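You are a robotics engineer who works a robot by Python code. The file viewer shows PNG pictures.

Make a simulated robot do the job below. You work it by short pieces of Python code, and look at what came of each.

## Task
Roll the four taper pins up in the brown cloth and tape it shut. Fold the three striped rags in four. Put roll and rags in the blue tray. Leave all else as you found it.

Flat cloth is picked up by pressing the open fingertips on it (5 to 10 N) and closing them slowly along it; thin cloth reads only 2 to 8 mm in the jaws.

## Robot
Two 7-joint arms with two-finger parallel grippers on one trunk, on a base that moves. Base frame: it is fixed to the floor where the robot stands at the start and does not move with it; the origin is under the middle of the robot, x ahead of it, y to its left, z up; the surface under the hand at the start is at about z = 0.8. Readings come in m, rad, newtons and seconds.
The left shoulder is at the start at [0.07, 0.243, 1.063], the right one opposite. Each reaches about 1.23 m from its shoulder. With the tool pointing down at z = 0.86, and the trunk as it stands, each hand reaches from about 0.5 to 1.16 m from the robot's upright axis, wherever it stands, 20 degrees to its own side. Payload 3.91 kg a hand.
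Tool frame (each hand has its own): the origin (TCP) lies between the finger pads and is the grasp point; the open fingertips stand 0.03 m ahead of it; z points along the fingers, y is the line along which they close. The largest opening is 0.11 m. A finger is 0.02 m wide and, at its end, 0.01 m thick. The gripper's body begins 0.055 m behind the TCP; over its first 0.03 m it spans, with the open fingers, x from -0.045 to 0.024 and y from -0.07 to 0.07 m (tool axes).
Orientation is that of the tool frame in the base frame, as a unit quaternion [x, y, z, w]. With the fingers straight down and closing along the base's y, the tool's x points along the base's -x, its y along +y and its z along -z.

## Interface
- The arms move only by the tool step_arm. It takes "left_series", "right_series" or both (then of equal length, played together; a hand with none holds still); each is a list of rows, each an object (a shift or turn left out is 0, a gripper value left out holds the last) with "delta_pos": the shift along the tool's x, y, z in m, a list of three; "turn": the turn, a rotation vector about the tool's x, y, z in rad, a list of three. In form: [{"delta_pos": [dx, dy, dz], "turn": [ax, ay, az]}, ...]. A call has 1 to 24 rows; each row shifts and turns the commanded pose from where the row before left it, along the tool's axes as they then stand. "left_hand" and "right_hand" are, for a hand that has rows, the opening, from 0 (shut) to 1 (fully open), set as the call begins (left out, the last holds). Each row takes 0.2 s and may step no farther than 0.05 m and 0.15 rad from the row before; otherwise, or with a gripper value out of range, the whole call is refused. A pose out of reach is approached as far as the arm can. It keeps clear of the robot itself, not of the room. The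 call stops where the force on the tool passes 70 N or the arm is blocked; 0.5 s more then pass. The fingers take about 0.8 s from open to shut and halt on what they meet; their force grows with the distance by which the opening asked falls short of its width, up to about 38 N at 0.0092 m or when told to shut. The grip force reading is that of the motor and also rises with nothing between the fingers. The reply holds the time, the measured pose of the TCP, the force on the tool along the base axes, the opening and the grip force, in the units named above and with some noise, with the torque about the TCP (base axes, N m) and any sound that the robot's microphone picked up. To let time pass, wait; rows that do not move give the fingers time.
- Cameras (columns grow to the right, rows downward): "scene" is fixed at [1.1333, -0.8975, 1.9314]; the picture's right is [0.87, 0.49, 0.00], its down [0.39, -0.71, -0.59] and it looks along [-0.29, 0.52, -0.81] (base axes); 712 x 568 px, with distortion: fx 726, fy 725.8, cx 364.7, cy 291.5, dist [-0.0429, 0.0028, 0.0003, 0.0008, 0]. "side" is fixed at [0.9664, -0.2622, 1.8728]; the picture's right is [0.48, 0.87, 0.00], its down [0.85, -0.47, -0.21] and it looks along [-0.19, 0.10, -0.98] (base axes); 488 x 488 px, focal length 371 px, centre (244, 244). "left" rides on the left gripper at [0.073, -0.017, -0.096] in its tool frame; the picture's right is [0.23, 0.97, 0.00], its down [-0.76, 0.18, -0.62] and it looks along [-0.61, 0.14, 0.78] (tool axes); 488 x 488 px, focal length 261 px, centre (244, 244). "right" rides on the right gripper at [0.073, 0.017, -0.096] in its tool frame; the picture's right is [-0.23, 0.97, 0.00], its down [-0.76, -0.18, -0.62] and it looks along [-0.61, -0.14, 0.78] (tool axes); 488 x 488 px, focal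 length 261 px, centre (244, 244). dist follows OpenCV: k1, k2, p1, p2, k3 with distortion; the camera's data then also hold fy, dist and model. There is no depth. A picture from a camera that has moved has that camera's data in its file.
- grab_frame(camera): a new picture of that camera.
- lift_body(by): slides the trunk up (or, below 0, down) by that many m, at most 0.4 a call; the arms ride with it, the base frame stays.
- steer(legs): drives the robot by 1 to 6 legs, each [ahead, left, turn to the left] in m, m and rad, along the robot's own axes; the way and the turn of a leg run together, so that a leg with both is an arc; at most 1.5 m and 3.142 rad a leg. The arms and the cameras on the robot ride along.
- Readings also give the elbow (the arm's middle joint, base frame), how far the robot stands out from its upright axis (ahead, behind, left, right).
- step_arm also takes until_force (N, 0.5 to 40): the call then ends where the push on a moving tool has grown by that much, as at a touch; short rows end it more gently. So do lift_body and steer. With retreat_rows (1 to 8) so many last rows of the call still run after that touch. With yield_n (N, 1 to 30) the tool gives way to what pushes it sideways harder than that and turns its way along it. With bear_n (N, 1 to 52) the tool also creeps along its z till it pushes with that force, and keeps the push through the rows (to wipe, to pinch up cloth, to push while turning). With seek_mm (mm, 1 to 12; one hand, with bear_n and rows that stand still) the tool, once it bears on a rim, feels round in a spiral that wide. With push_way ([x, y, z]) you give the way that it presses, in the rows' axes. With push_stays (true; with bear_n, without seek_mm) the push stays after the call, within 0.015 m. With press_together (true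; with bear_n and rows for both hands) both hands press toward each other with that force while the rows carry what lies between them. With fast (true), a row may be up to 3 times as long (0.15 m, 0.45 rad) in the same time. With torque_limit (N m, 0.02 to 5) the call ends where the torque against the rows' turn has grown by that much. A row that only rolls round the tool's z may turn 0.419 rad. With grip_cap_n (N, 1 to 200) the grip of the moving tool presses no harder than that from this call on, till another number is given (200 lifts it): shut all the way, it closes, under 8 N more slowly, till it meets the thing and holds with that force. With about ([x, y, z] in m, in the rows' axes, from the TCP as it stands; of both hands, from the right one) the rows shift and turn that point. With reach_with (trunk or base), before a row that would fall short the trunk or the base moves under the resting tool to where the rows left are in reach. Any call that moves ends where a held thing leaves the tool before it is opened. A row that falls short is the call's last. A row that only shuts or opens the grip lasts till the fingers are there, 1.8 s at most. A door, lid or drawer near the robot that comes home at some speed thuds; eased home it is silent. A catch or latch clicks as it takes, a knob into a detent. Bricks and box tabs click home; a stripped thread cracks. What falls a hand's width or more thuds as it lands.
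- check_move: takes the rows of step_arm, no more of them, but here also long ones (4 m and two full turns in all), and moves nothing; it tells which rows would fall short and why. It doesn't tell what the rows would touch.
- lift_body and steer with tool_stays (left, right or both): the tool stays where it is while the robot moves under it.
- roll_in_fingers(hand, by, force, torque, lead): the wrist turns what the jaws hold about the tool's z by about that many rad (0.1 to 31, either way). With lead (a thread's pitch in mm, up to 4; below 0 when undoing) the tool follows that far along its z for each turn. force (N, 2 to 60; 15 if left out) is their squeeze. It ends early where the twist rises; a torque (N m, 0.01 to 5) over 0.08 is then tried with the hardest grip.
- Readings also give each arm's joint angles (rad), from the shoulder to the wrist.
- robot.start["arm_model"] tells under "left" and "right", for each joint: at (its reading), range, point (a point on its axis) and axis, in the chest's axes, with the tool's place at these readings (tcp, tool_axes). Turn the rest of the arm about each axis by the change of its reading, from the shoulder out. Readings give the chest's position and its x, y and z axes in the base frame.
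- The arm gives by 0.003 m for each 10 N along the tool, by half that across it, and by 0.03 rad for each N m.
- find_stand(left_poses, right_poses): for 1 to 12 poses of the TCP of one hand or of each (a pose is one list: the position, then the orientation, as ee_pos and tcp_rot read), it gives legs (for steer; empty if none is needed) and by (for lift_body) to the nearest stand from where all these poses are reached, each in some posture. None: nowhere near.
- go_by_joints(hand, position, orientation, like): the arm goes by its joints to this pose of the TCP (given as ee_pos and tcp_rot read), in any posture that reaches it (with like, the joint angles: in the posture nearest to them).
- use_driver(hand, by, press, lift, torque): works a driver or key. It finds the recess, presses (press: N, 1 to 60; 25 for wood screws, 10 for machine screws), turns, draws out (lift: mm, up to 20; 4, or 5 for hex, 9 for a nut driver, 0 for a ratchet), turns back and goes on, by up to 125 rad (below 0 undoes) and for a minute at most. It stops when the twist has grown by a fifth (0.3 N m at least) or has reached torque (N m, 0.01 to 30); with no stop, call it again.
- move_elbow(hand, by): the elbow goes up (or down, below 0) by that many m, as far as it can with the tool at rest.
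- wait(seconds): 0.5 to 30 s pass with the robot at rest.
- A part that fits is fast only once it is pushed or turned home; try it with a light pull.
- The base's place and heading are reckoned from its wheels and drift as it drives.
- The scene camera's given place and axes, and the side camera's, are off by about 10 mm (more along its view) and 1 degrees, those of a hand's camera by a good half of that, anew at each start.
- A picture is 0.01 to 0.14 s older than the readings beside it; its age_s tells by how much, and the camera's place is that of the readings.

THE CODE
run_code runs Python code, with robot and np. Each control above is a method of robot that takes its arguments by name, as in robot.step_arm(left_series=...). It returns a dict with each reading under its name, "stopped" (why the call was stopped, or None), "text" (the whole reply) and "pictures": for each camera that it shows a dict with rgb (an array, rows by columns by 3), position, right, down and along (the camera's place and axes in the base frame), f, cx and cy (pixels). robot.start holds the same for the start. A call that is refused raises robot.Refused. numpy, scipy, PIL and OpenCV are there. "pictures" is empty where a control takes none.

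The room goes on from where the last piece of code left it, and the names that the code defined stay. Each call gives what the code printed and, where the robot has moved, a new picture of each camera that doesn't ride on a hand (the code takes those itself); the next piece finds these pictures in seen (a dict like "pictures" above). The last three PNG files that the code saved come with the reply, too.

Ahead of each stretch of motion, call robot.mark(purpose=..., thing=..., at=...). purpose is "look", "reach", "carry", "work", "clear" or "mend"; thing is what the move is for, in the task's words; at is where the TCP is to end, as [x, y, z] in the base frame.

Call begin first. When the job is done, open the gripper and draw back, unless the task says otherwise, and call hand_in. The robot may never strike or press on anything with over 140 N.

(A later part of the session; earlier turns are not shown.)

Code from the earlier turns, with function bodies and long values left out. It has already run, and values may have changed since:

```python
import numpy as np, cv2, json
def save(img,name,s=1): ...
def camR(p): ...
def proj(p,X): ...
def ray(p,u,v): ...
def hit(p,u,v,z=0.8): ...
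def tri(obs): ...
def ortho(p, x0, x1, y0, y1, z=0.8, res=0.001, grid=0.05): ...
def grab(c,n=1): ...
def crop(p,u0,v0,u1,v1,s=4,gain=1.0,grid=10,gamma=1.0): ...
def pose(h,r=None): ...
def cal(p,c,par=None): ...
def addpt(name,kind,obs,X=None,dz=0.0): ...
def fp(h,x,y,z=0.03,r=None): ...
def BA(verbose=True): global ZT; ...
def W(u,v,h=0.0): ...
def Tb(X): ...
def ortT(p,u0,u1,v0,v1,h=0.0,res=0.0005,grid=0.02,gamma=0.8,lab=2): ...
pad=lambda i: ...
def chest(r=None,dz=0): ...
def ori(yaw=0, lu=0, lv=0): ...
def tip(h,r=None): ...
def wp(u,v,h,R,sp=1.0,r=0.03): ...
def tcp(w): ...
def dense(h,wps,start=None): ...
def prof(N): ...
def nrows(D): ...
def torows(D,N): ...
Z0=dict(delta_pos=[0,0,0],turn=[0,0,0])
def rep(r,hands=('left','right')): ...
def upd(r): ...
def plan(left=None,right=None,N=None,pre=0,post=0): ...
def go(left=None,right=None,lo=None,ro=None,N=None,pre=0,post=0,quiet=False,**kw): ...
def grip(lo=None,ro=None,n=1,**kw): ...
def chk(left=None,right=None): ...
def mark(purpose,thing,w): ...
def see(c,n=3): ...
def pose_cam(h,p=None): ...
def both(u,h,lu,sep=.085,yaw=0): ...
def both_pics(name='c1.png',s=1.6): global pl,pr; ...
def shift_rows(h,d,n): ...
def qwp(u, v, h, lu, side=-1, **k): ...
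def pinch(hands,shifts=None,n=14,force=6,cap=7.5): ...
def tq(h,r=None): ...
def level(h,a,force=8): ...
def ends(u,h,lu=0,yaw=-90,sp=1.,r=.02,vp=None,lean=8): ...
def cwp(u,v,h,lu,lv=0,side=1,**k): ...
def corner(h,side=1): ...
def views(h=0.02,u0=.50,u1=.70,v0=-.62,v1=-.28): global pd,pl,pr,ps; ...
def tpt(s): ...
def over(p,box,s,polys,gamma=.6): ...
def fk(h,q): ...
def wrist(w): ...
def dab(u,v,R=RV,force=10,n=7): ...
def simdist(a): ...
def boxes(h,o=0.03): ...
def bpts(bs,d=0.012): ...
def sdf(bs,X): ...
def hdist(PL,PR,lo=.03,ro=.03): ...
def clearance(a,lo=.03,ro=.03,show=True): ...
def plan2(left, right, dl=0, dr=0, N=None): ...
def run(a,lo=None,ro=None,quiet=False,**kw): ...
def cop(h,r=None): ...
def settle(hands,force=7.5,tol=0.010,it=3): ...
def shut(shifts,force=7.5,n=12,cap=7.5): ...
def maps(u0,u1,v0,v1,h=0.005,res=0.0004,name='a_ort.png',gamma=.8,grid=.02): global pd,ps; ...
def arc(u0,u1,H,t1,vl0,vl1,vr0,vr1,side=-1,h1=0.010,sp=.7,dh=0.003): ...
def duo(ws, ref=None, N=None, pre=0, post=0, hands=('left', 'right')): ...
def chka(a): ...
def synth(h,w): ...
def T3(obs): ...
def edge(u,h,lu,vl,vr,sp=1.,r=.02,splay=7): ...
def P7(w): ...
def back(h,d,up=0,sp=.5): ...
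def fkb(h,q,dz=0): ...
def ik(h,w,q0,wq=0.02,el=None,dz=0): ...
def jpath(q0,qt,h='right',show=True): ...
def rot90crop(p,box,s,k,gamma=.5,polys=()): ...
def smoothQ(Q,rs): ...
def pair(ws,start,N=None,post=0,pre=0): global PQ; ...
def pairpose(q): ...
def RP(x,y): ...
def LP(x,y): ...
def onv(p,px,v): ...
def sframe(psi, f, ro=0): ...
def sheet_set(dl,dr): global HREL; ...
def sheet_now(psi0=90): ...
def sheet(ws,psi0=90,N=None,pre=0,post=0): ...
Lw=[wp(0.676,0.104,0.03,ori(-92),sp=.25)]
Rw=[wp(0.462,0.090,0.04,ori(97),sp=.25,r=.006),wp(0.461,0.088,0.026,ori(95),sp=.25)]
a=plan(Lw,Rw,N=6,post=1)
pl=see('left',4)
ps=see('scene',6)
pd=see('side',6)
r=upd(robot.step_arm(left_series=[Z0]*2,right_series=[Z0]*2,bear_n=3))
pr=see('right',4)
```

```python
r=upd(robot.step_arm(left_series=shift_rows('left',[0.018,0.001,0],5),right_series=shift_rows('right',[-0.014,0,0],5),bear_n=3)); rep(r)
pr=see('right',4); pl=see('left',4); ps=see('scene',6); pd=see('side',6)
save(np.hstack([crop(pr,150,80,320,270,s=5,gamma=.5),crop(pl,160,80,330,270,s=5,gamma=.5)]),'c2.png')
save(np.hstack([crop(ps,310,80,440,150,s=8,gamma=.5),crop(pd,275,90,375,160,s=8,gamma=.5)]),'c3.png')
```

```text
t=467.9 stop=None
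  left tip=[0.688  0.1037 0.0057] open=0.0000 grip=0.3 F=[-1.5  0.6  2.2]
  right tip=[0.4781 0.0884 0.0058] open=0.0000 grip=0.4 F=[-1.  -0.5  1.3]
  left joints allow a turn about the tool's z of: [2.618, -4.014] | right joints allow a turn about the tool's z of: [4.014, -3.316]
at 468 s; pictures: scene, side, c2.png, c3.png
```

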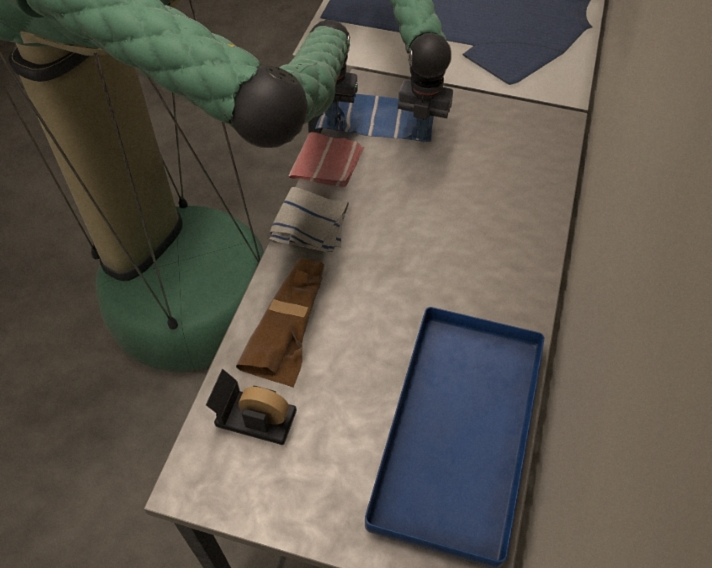

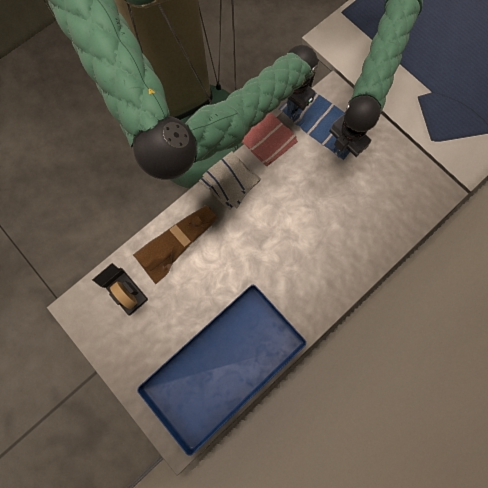

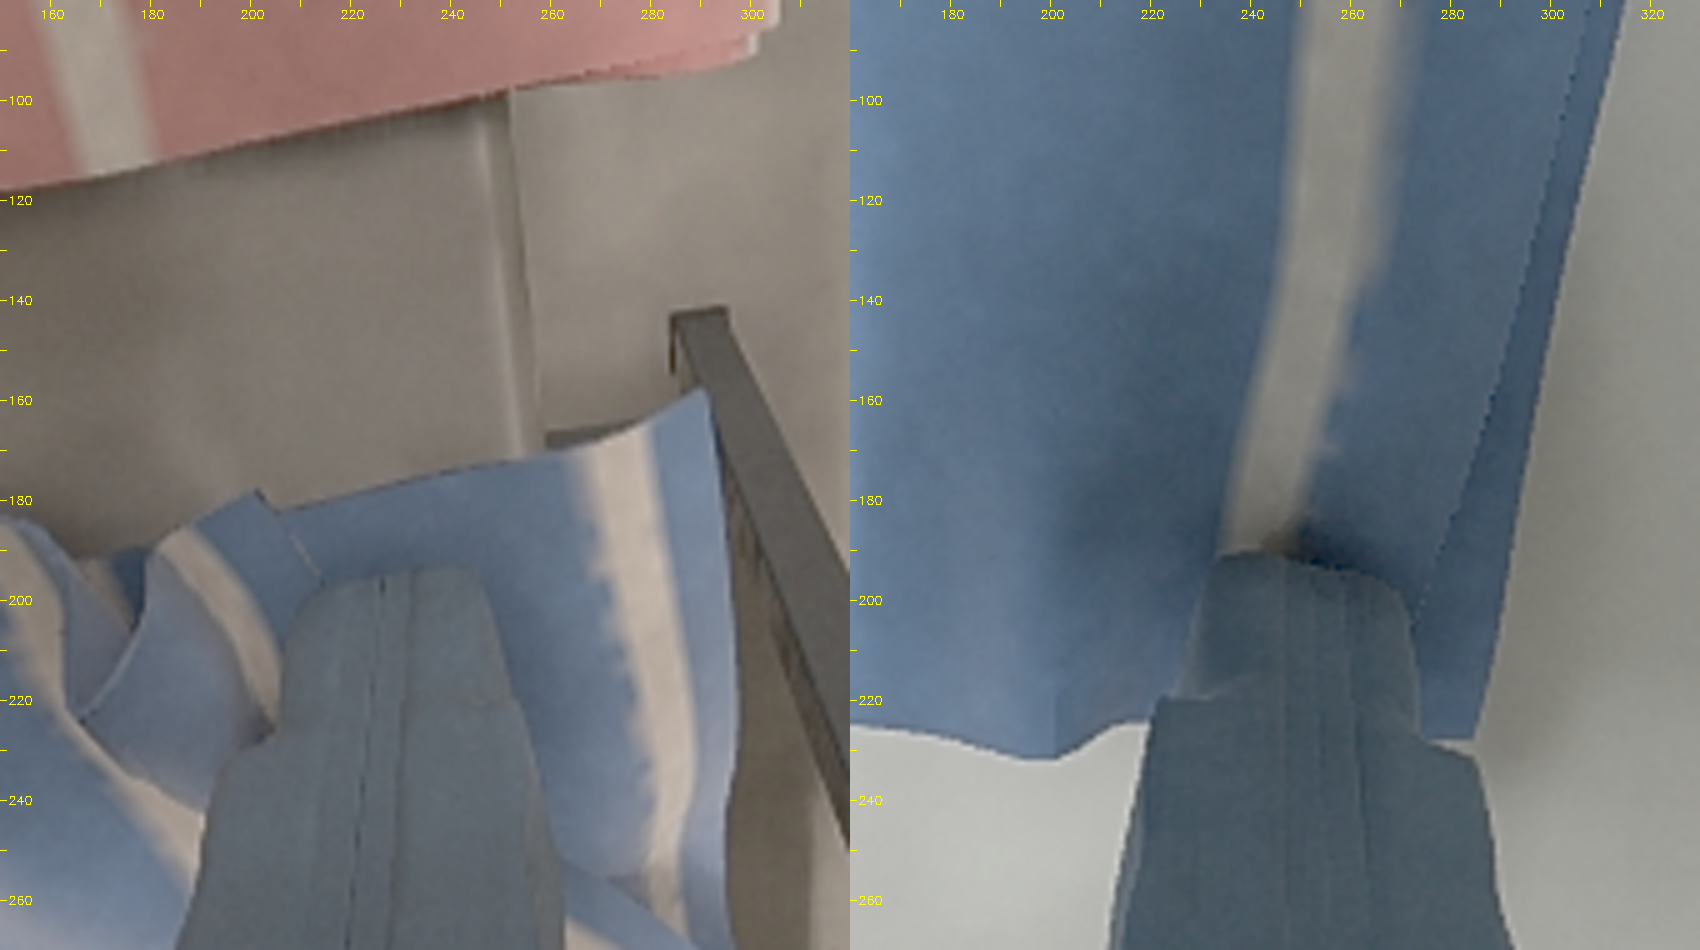

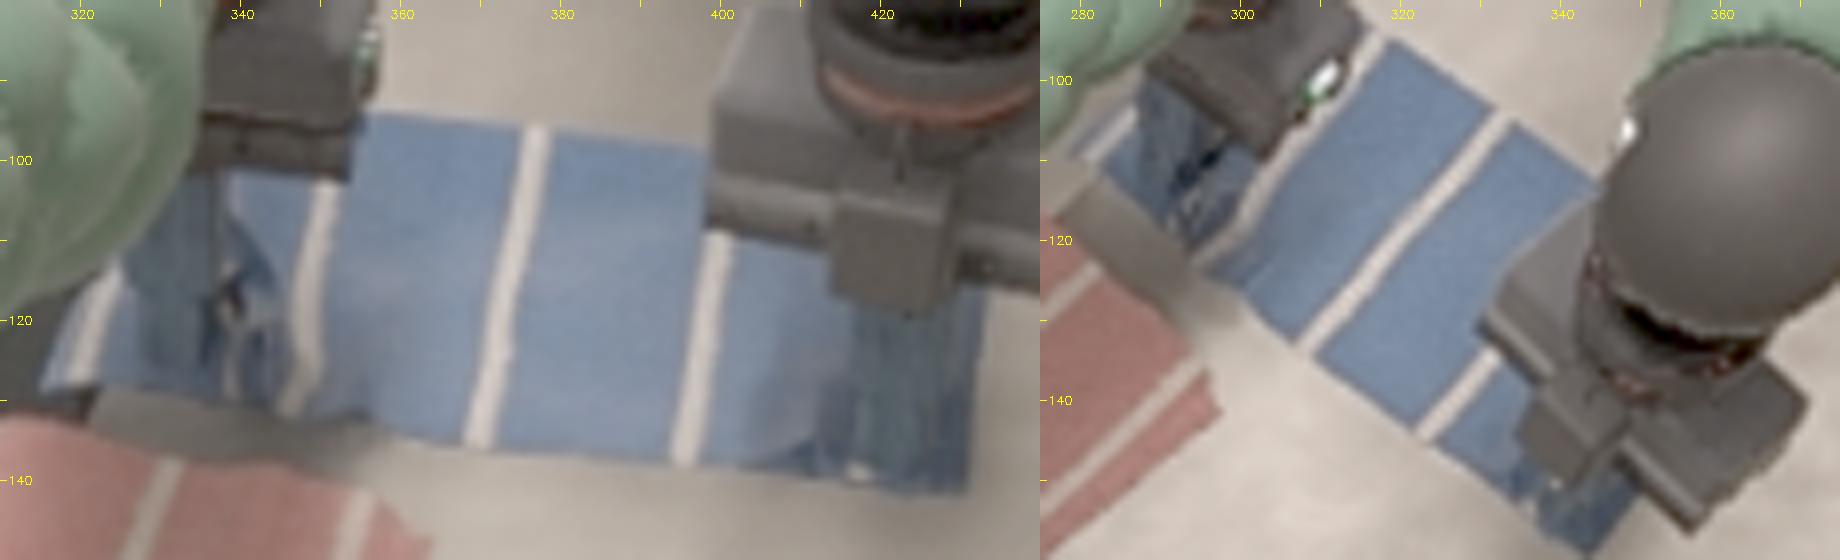

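```python
a=plan(None,[wp(0.461,0.086,0.0058,ori(68),sp=.2)],N=6)
a['left_series']=[Z0]*6
D=clearance(a,.003,.003)
r=upd(robot.step_arm(**a,bear_n=3)); rep(r)
pr=see('right',4); pl=see('left',4); ps=see('scene',6); pd=see('side',6)
save(np.hstack([crop(pr,130,80,320,270,s=5,gamma=.5),crop(pl,160,80,330,270,s=5,gamma=.5)]),'c2.png')
save(np.hstack([crop(ps,310,80,440,150,s=8,gamma=.5),crop(pd,275,90,375,160,s=8,gamma=.5)]),'c3.png')
```

```text
hand gap mm [71 73 73 74 75 76] | body low [0.09  0.091] max u [0.759 0.547]
t=469.5 stop=None
  left tip=[0.6876 0.1041 0.0057] open=0.0000 grip=0.1 F=[-1.3  0.1  2.8]
  right tip=[0.4612 0.0858 0.0054] open=0.0000 grip=0.7 F=[0.7 0.5 4.1]
  left joints allow a turn about the tool's z of: [2.618, -4.189] | right joints allow a turn about the tool's z of: [3.316, -3.84]
at 470 s; pictures: scene, side, c2.png, c3.png
```

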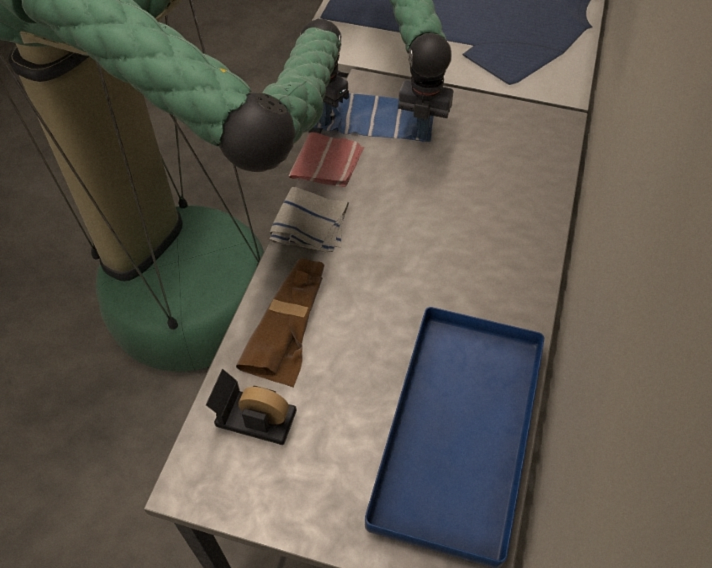

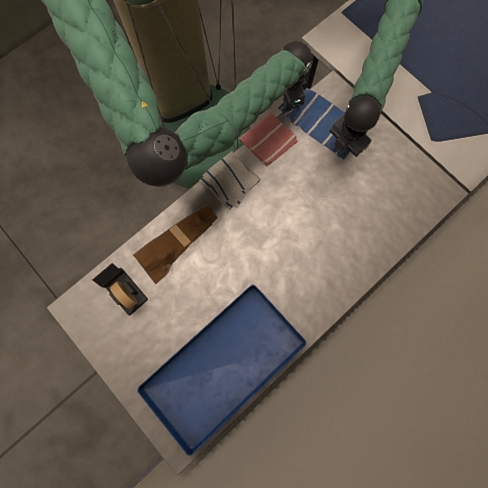

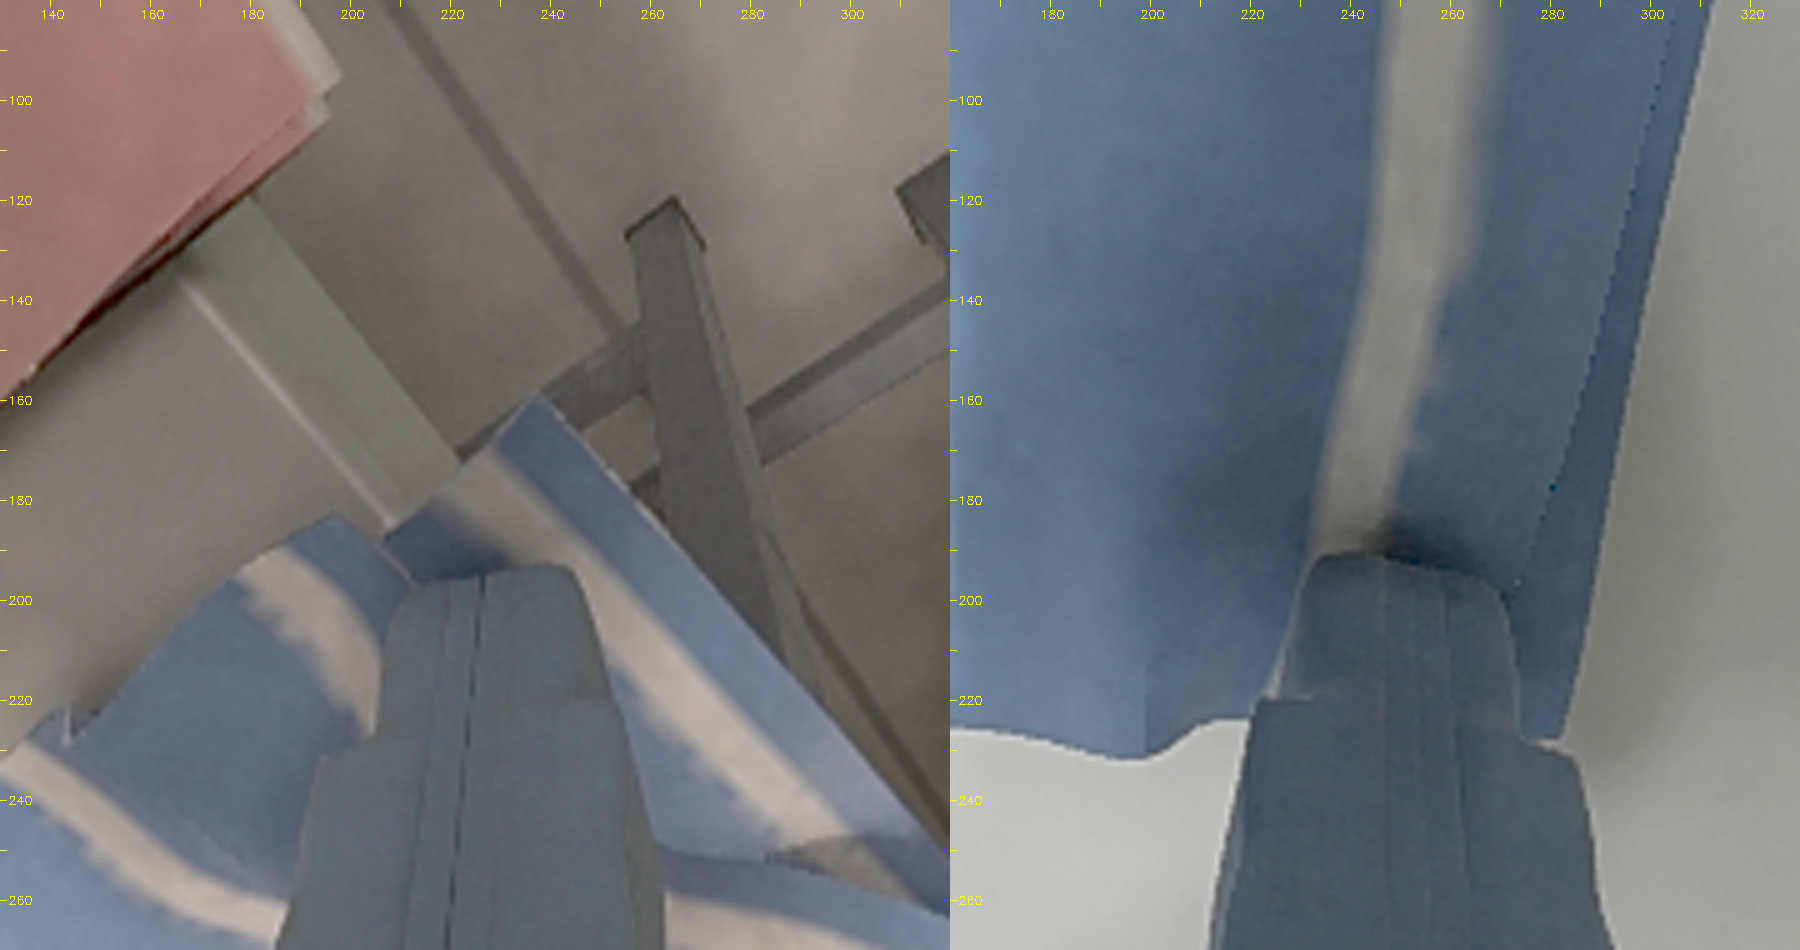

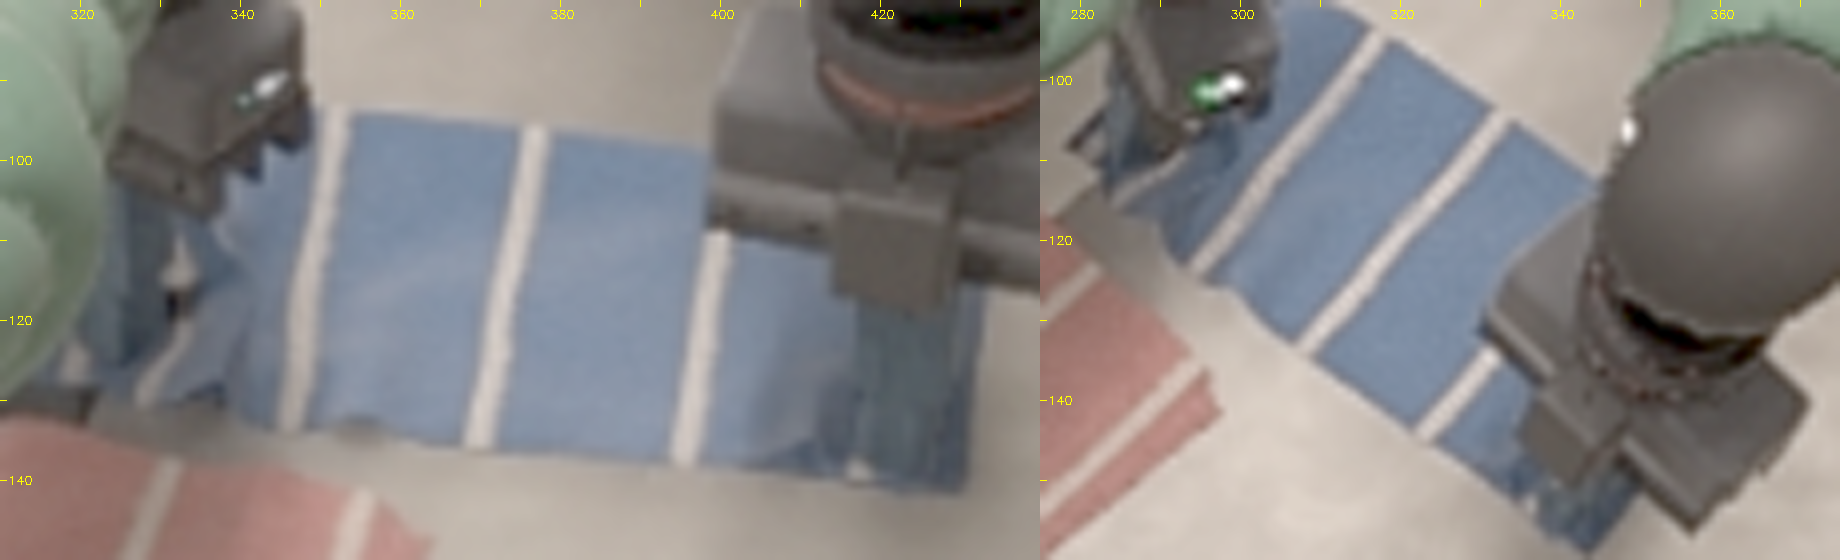

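```python
mark('clear','blue striped rag',pose('left')[0]+[0,0,.1])
r=upd(robot.lift_body(by=0.1)); rep(r)
both_pics()
maps(0.40,0.76,-0.02,0.34,res=0.0005,gamma=.6)
save(np.hstack([ortT(pl,0.58,0.74,0.04,0.24,h=0.006,res=0.00025,grid=.01,gamma=.5),ortT(pr,0.40,0.56,0.04,0.24,h=0.006,res=0.00025,grid=.01,gamma=.5)]),'c4.png')
```

```text
t=471.3 stop=None
  left tip=[0.689  0.1044 0.1043] open=0.0000 grip=0.0 F=[-0.1  0.8 -0.5]
  right tip=[0.4614 0.0866 0.1038] open=0.0000 grip=0.0 F=[-1.  -0.2  0.1]
at 471 s; pictures: scene, side, c1.png, a_ort.png, c4.png
```

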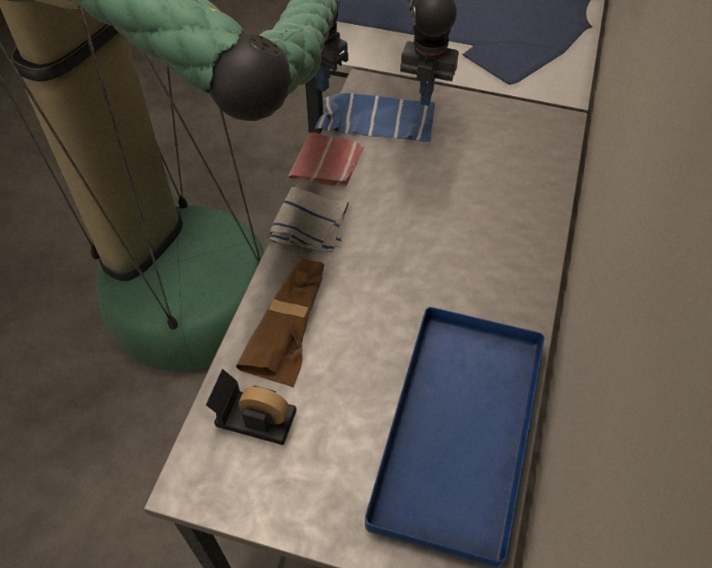

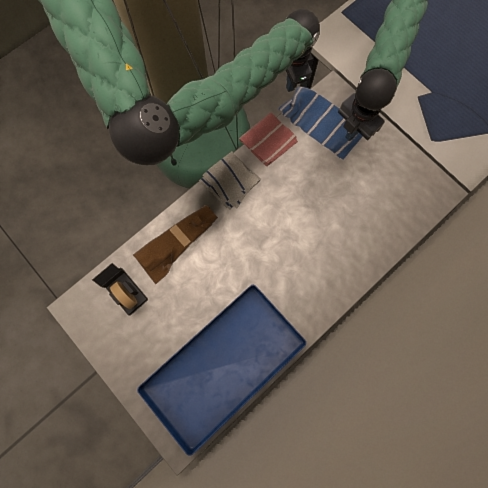

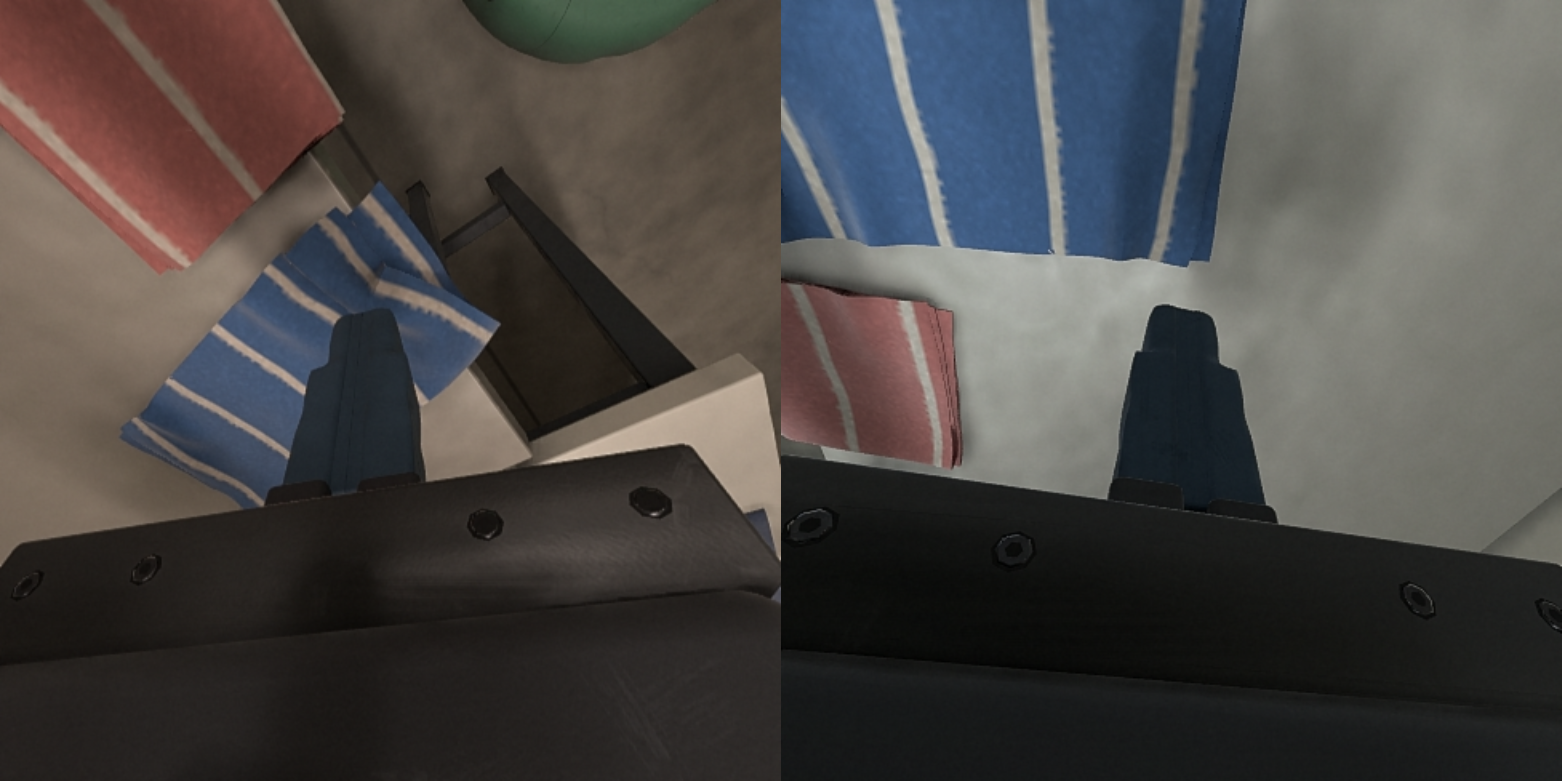

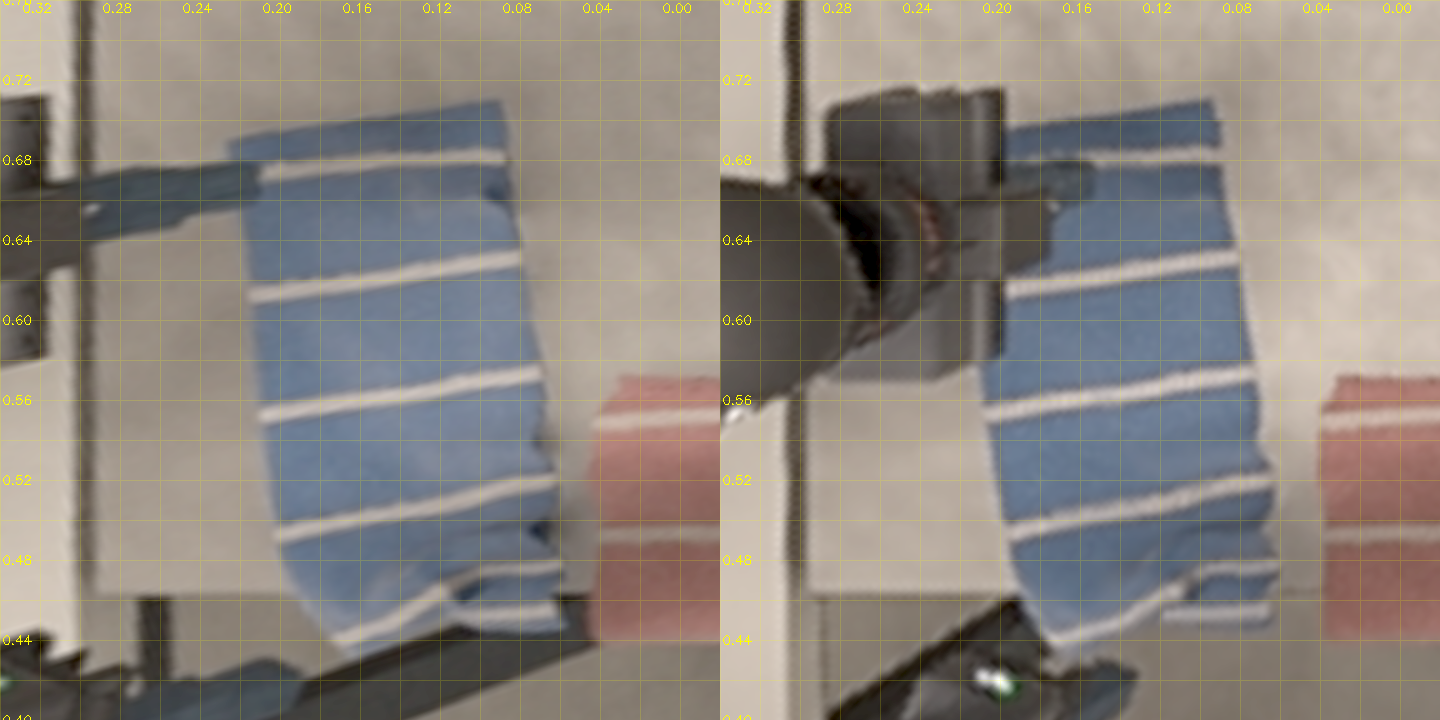

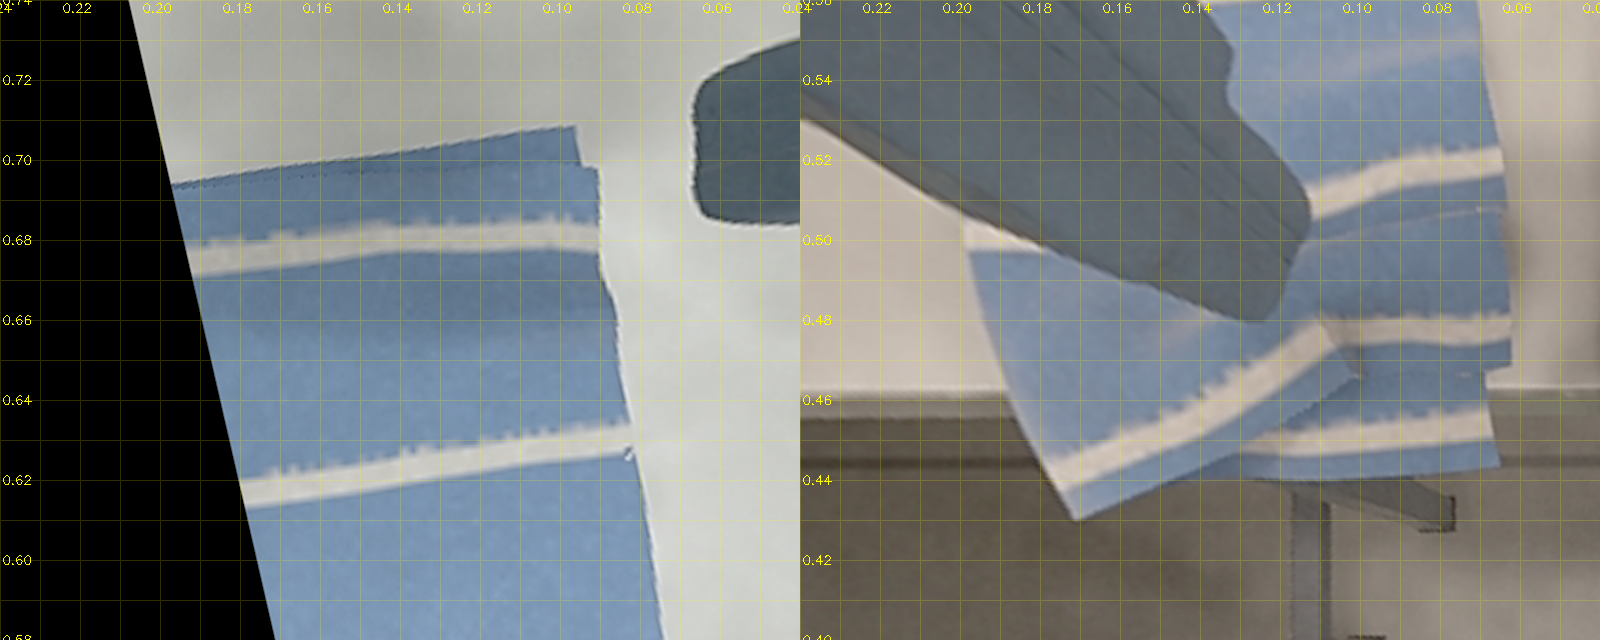

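```python
VL,VR=0.176,0.094
e2=edge(0.405,0.045,-68,VL,VR,splay=8,r=.02); e3=edge(0.40,0.004,-78,VL,VR,sp=.7,splay=8)
Lw=[wp(0.60,0.165,0.115,ori(-90,-12,10),r=.04),wp(0.47,0.178,0.095,ori(-90,-45,9),r=.04),e2[0],e3[0]]
Rw=[wp(0.43,0.085,0.09,ori(82,-35,-9),r=.04),e2[1],e3[1]]
a=plan(Lw,Rw,post=1)
D=clearance(a,.045,.045)
if D.min()>0.008 and chka(a):
    mark('reach','blue striped rag',edge(0.4595,0.005,-78,VL,VR)[0])
    run(a,lo=.05,ro=.05)
    pr=see('right'); pl=see('left')
    save(np.hstack([rot90crop(pl,(60,20,440,330),3,1),rot90crop(pr,(48,20,428,330),3,-1)]),'c1.png')
    maps(0.40,0.76,-0.02,0.34,res=0.0005,gamma=.6)
```

```text
hand gap mm [63 39 30 32 32 30 27 23 19 18 17 17 17] | body low [0.154 0.187] max u [0.737 0.533]
13 rows: every row is in reach
t=474.3 stop=None
  left tip=[0.3991 0.1762 0.0036] open=0.0502 grip=0.0 F=[-0.9  0.9 -0.1]
  right tip=[0.3998 0.0939 0.0041] open=0.0505 grip=0.0 F=[-1.5 -0.3 -0.2]
  left joints allow a turn about the tool's z of: [3.142, -2.443] | right joints allow a turn about the tool's z of: [2.618, -3.142]
at 474 s; pictures: scene, side, c1.png, a_ort.png
```

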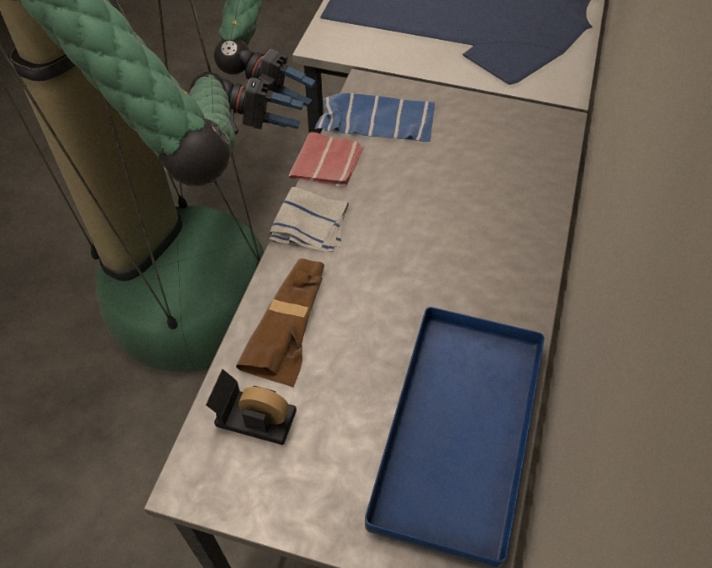

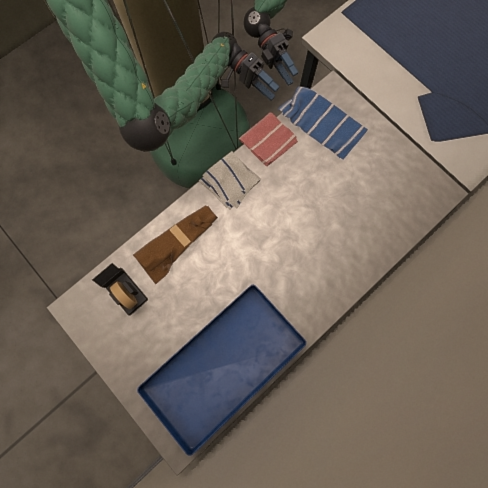

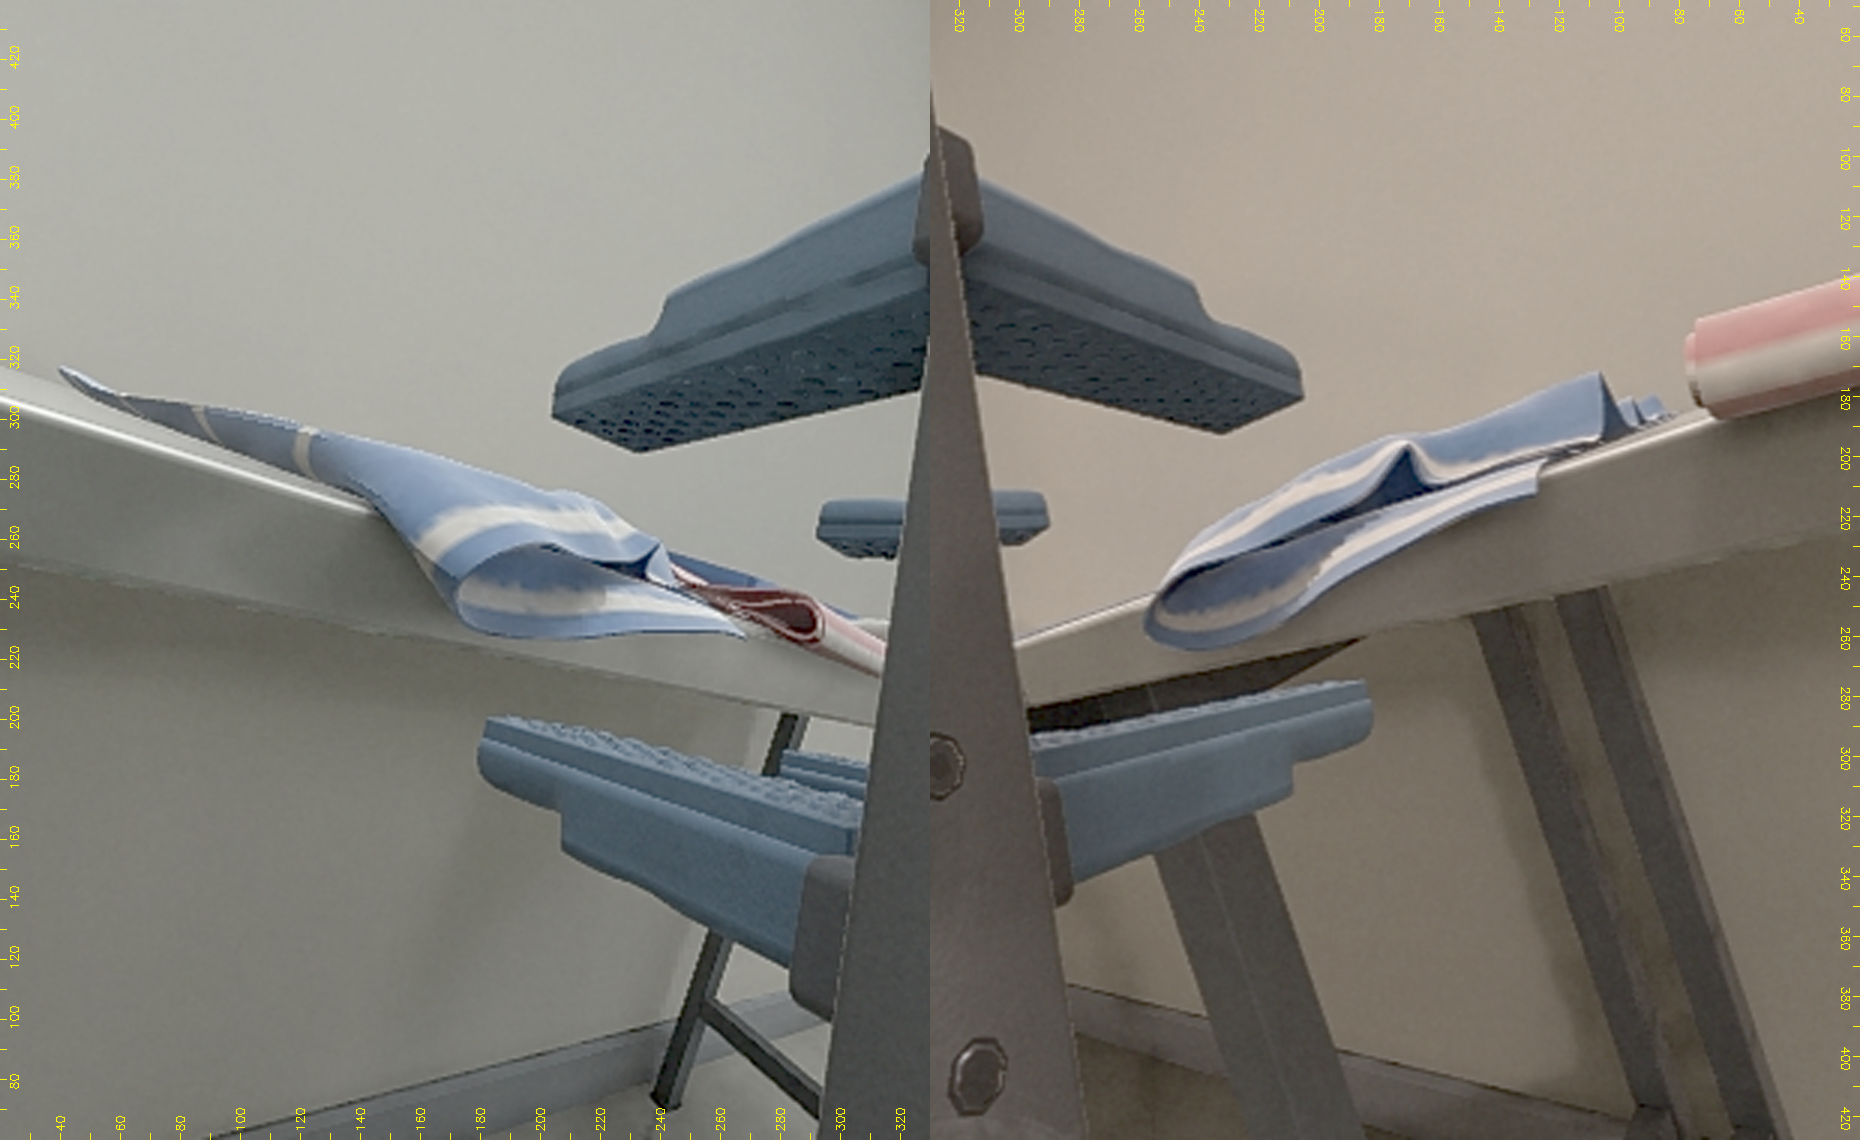

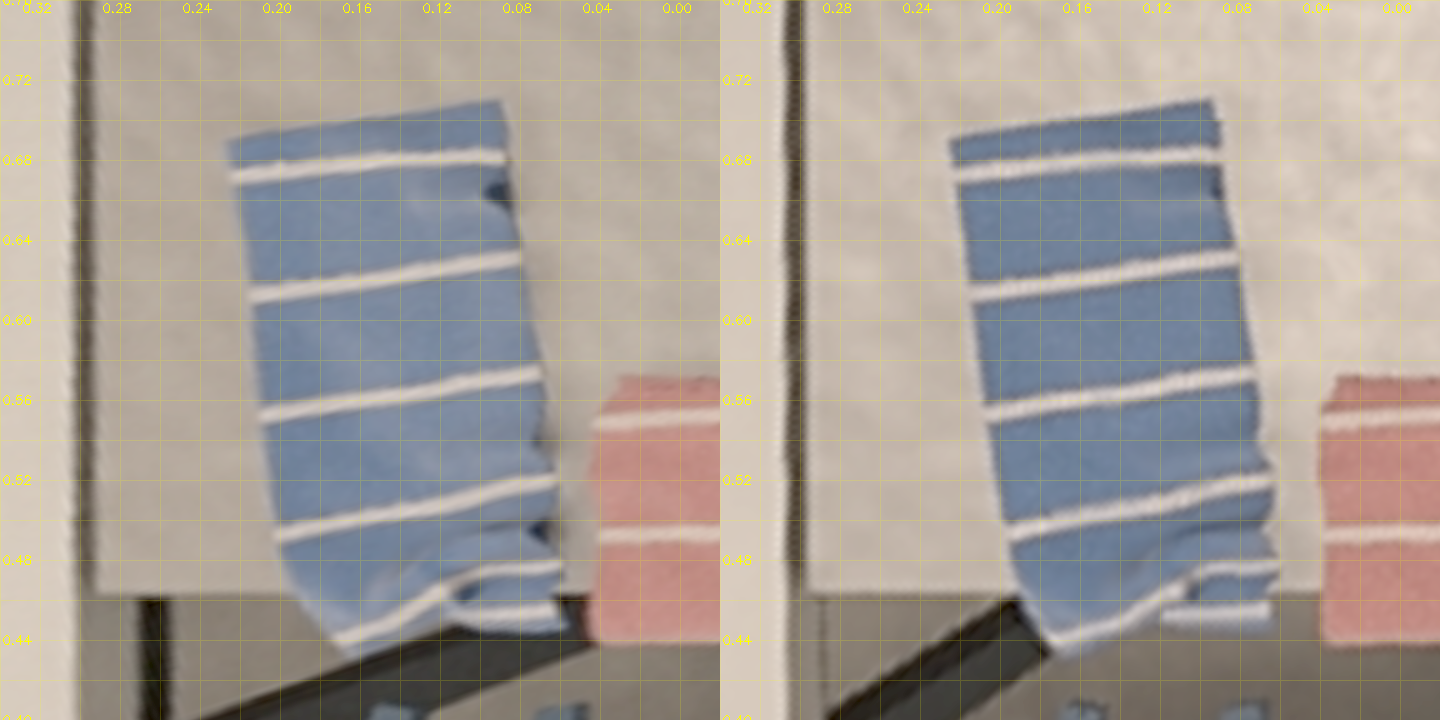

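```python
print('loop bottom',T3([(pl,*LP(530,637)),(pr,*RP(1195,648))]),'loop left',T3([(pl,*LP(458,595)),(pr,*RP(1148,615))]),'tent',T3([(pl,*LP(657,543)),(pr,*RP(1407,447))]),'D',T3([(pl,*LP(746,638)),(pr,*RP(1536,492))]))
VL,VR=0.166,0.088
L1=[wp(0.412,VL,-0.003,ori(-90,-78,8),sp=.4,r=.008),wp(0.458,VL,-0.003,ori(-90,-78,8),sp=.35)]
R1=[wp(0.415,VR,0.004,ori(90,-78,-11),sp=.4,r=.008),wp(0.459,VR,0.005,ori(90,-78,-11),sp=.35)]
a=plan(L1,R1); D=clearance(a,.05,.05); chka(a)
```

```text
loop bottom (array([ 0.4302,  0.1583, -0.0129]), array([0.0004, 0.0004])) loop left (array([ 0.4335,  0.1765, -0.0045]), array([0.0041, 0.0041])) tent (array([0.4643, 0.0993, 0.0184]), array([0.0007, 0.0007])) D (array([ 0.4462,  0.0666, -0.0008]), array([0.0005, 0.0005]))
hand gap mm [17 17 17 17 17] | body low [9. 9.] max u [0.393 0.396]
5 rows: every row is in reach
at 474 s; pictures: scene, side
```

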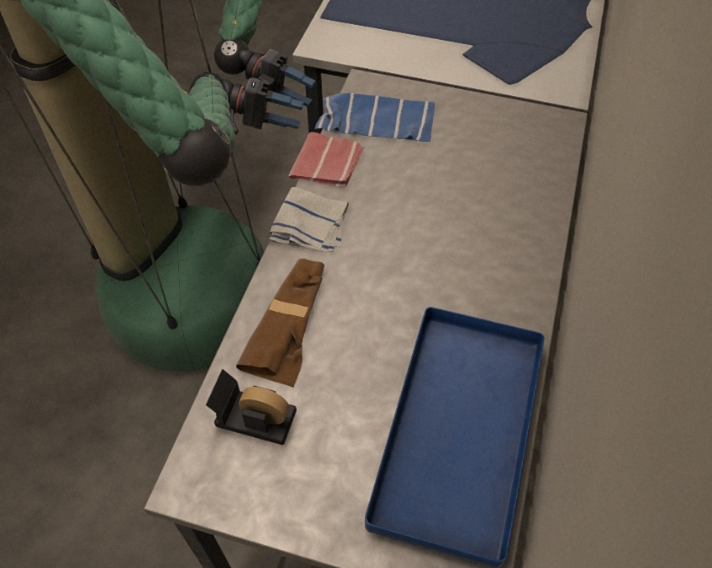

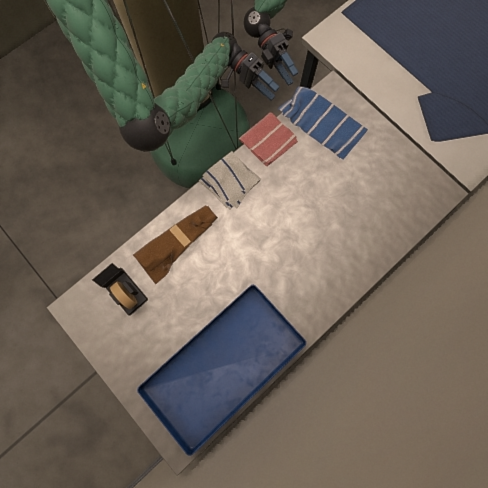

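```python
VL=0.164
L1=[wp(0.412,VL,0.0,ori(-90,-78,8),sp=.4,r=.008),wp(0.457,VL,0.0,ori(-90,-78,8),sp=.35)]
go(left=L1,right=R1)
r=go(left=[wp(0.457,VL,0.006,ori(-90,-78,8),sp=.2)],right=[wp(0.4595,VR,0.014,ori(90,-78,-11),sp=.2)],lo=0,ro=.032,N=2,post=7,grip_cap_n=25)
if r['left_opening']>0.006: r=grip(lo=0)
if r['left_opening']<0.006:
    mark('work','blue striped rag',wp(0.435,VL,0.008,ori(-90,-78,8)))
    a=plan([wp(0.435,VL+0.003,0.009,ori(-90,-78,8),sp=.3)],None,post=1); clearance(a,.003,.032); run(a)
pr=see('right'); pl=see('left')
save(np.hstack([rot90crop(pl,(160,80,340,300),4,1),rot90crop(pr,(148,80,328,300),4,-1)]),'c1.png')
maps(0.40,0.76,-0.02,0.34,res=0.0005,gamma=.6)
```

```text
t=475.7 stop=None
  left tip=[4.579e-01 1.632e-01 1.000e-04] open=0.0502 grip=0.1 F=[-1.1  1.4 -0.3]
  right tip=[0.4593 0.088  0.0053] open=0.0505 grip=0.2 F=[-1.7 -0.5 -0.5]
  left joints allow a turn about the tool's z of: [3.491, -2.618] | right joints allow a turn about the tool's z of: [2.618, -3.142]
t=477.6 stop=None
  left tip=[0.4567 0.1641 0.0061] open=0.0027 grip=37.8 F=[-0.8  0.9 -0.1]
  right tip=[0.459  0.088  0.0143] open=0.0324 grip=0.0 F=[-1.3 -0.7  0.2]
  left joints allow a turn about the tool's z of: [3.491, -2.618] | right joints allow a turn about the tool's z of: [2.618, -3.142]
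hand gap mm [17 21 22 22] | body low [9. 9.] max u [0.387 0.397]
t=478.6 stop=None
  left tip=[0.4349 0.167  0.0085] open=0.0027 grip=23.0 F=[-0.7  1.6 -0.2]
  left joints allow a turn about the tool's z of: [2.967, -2.618]
at 479 s; pictures: scene, side, c1.png, a_ort.png
```

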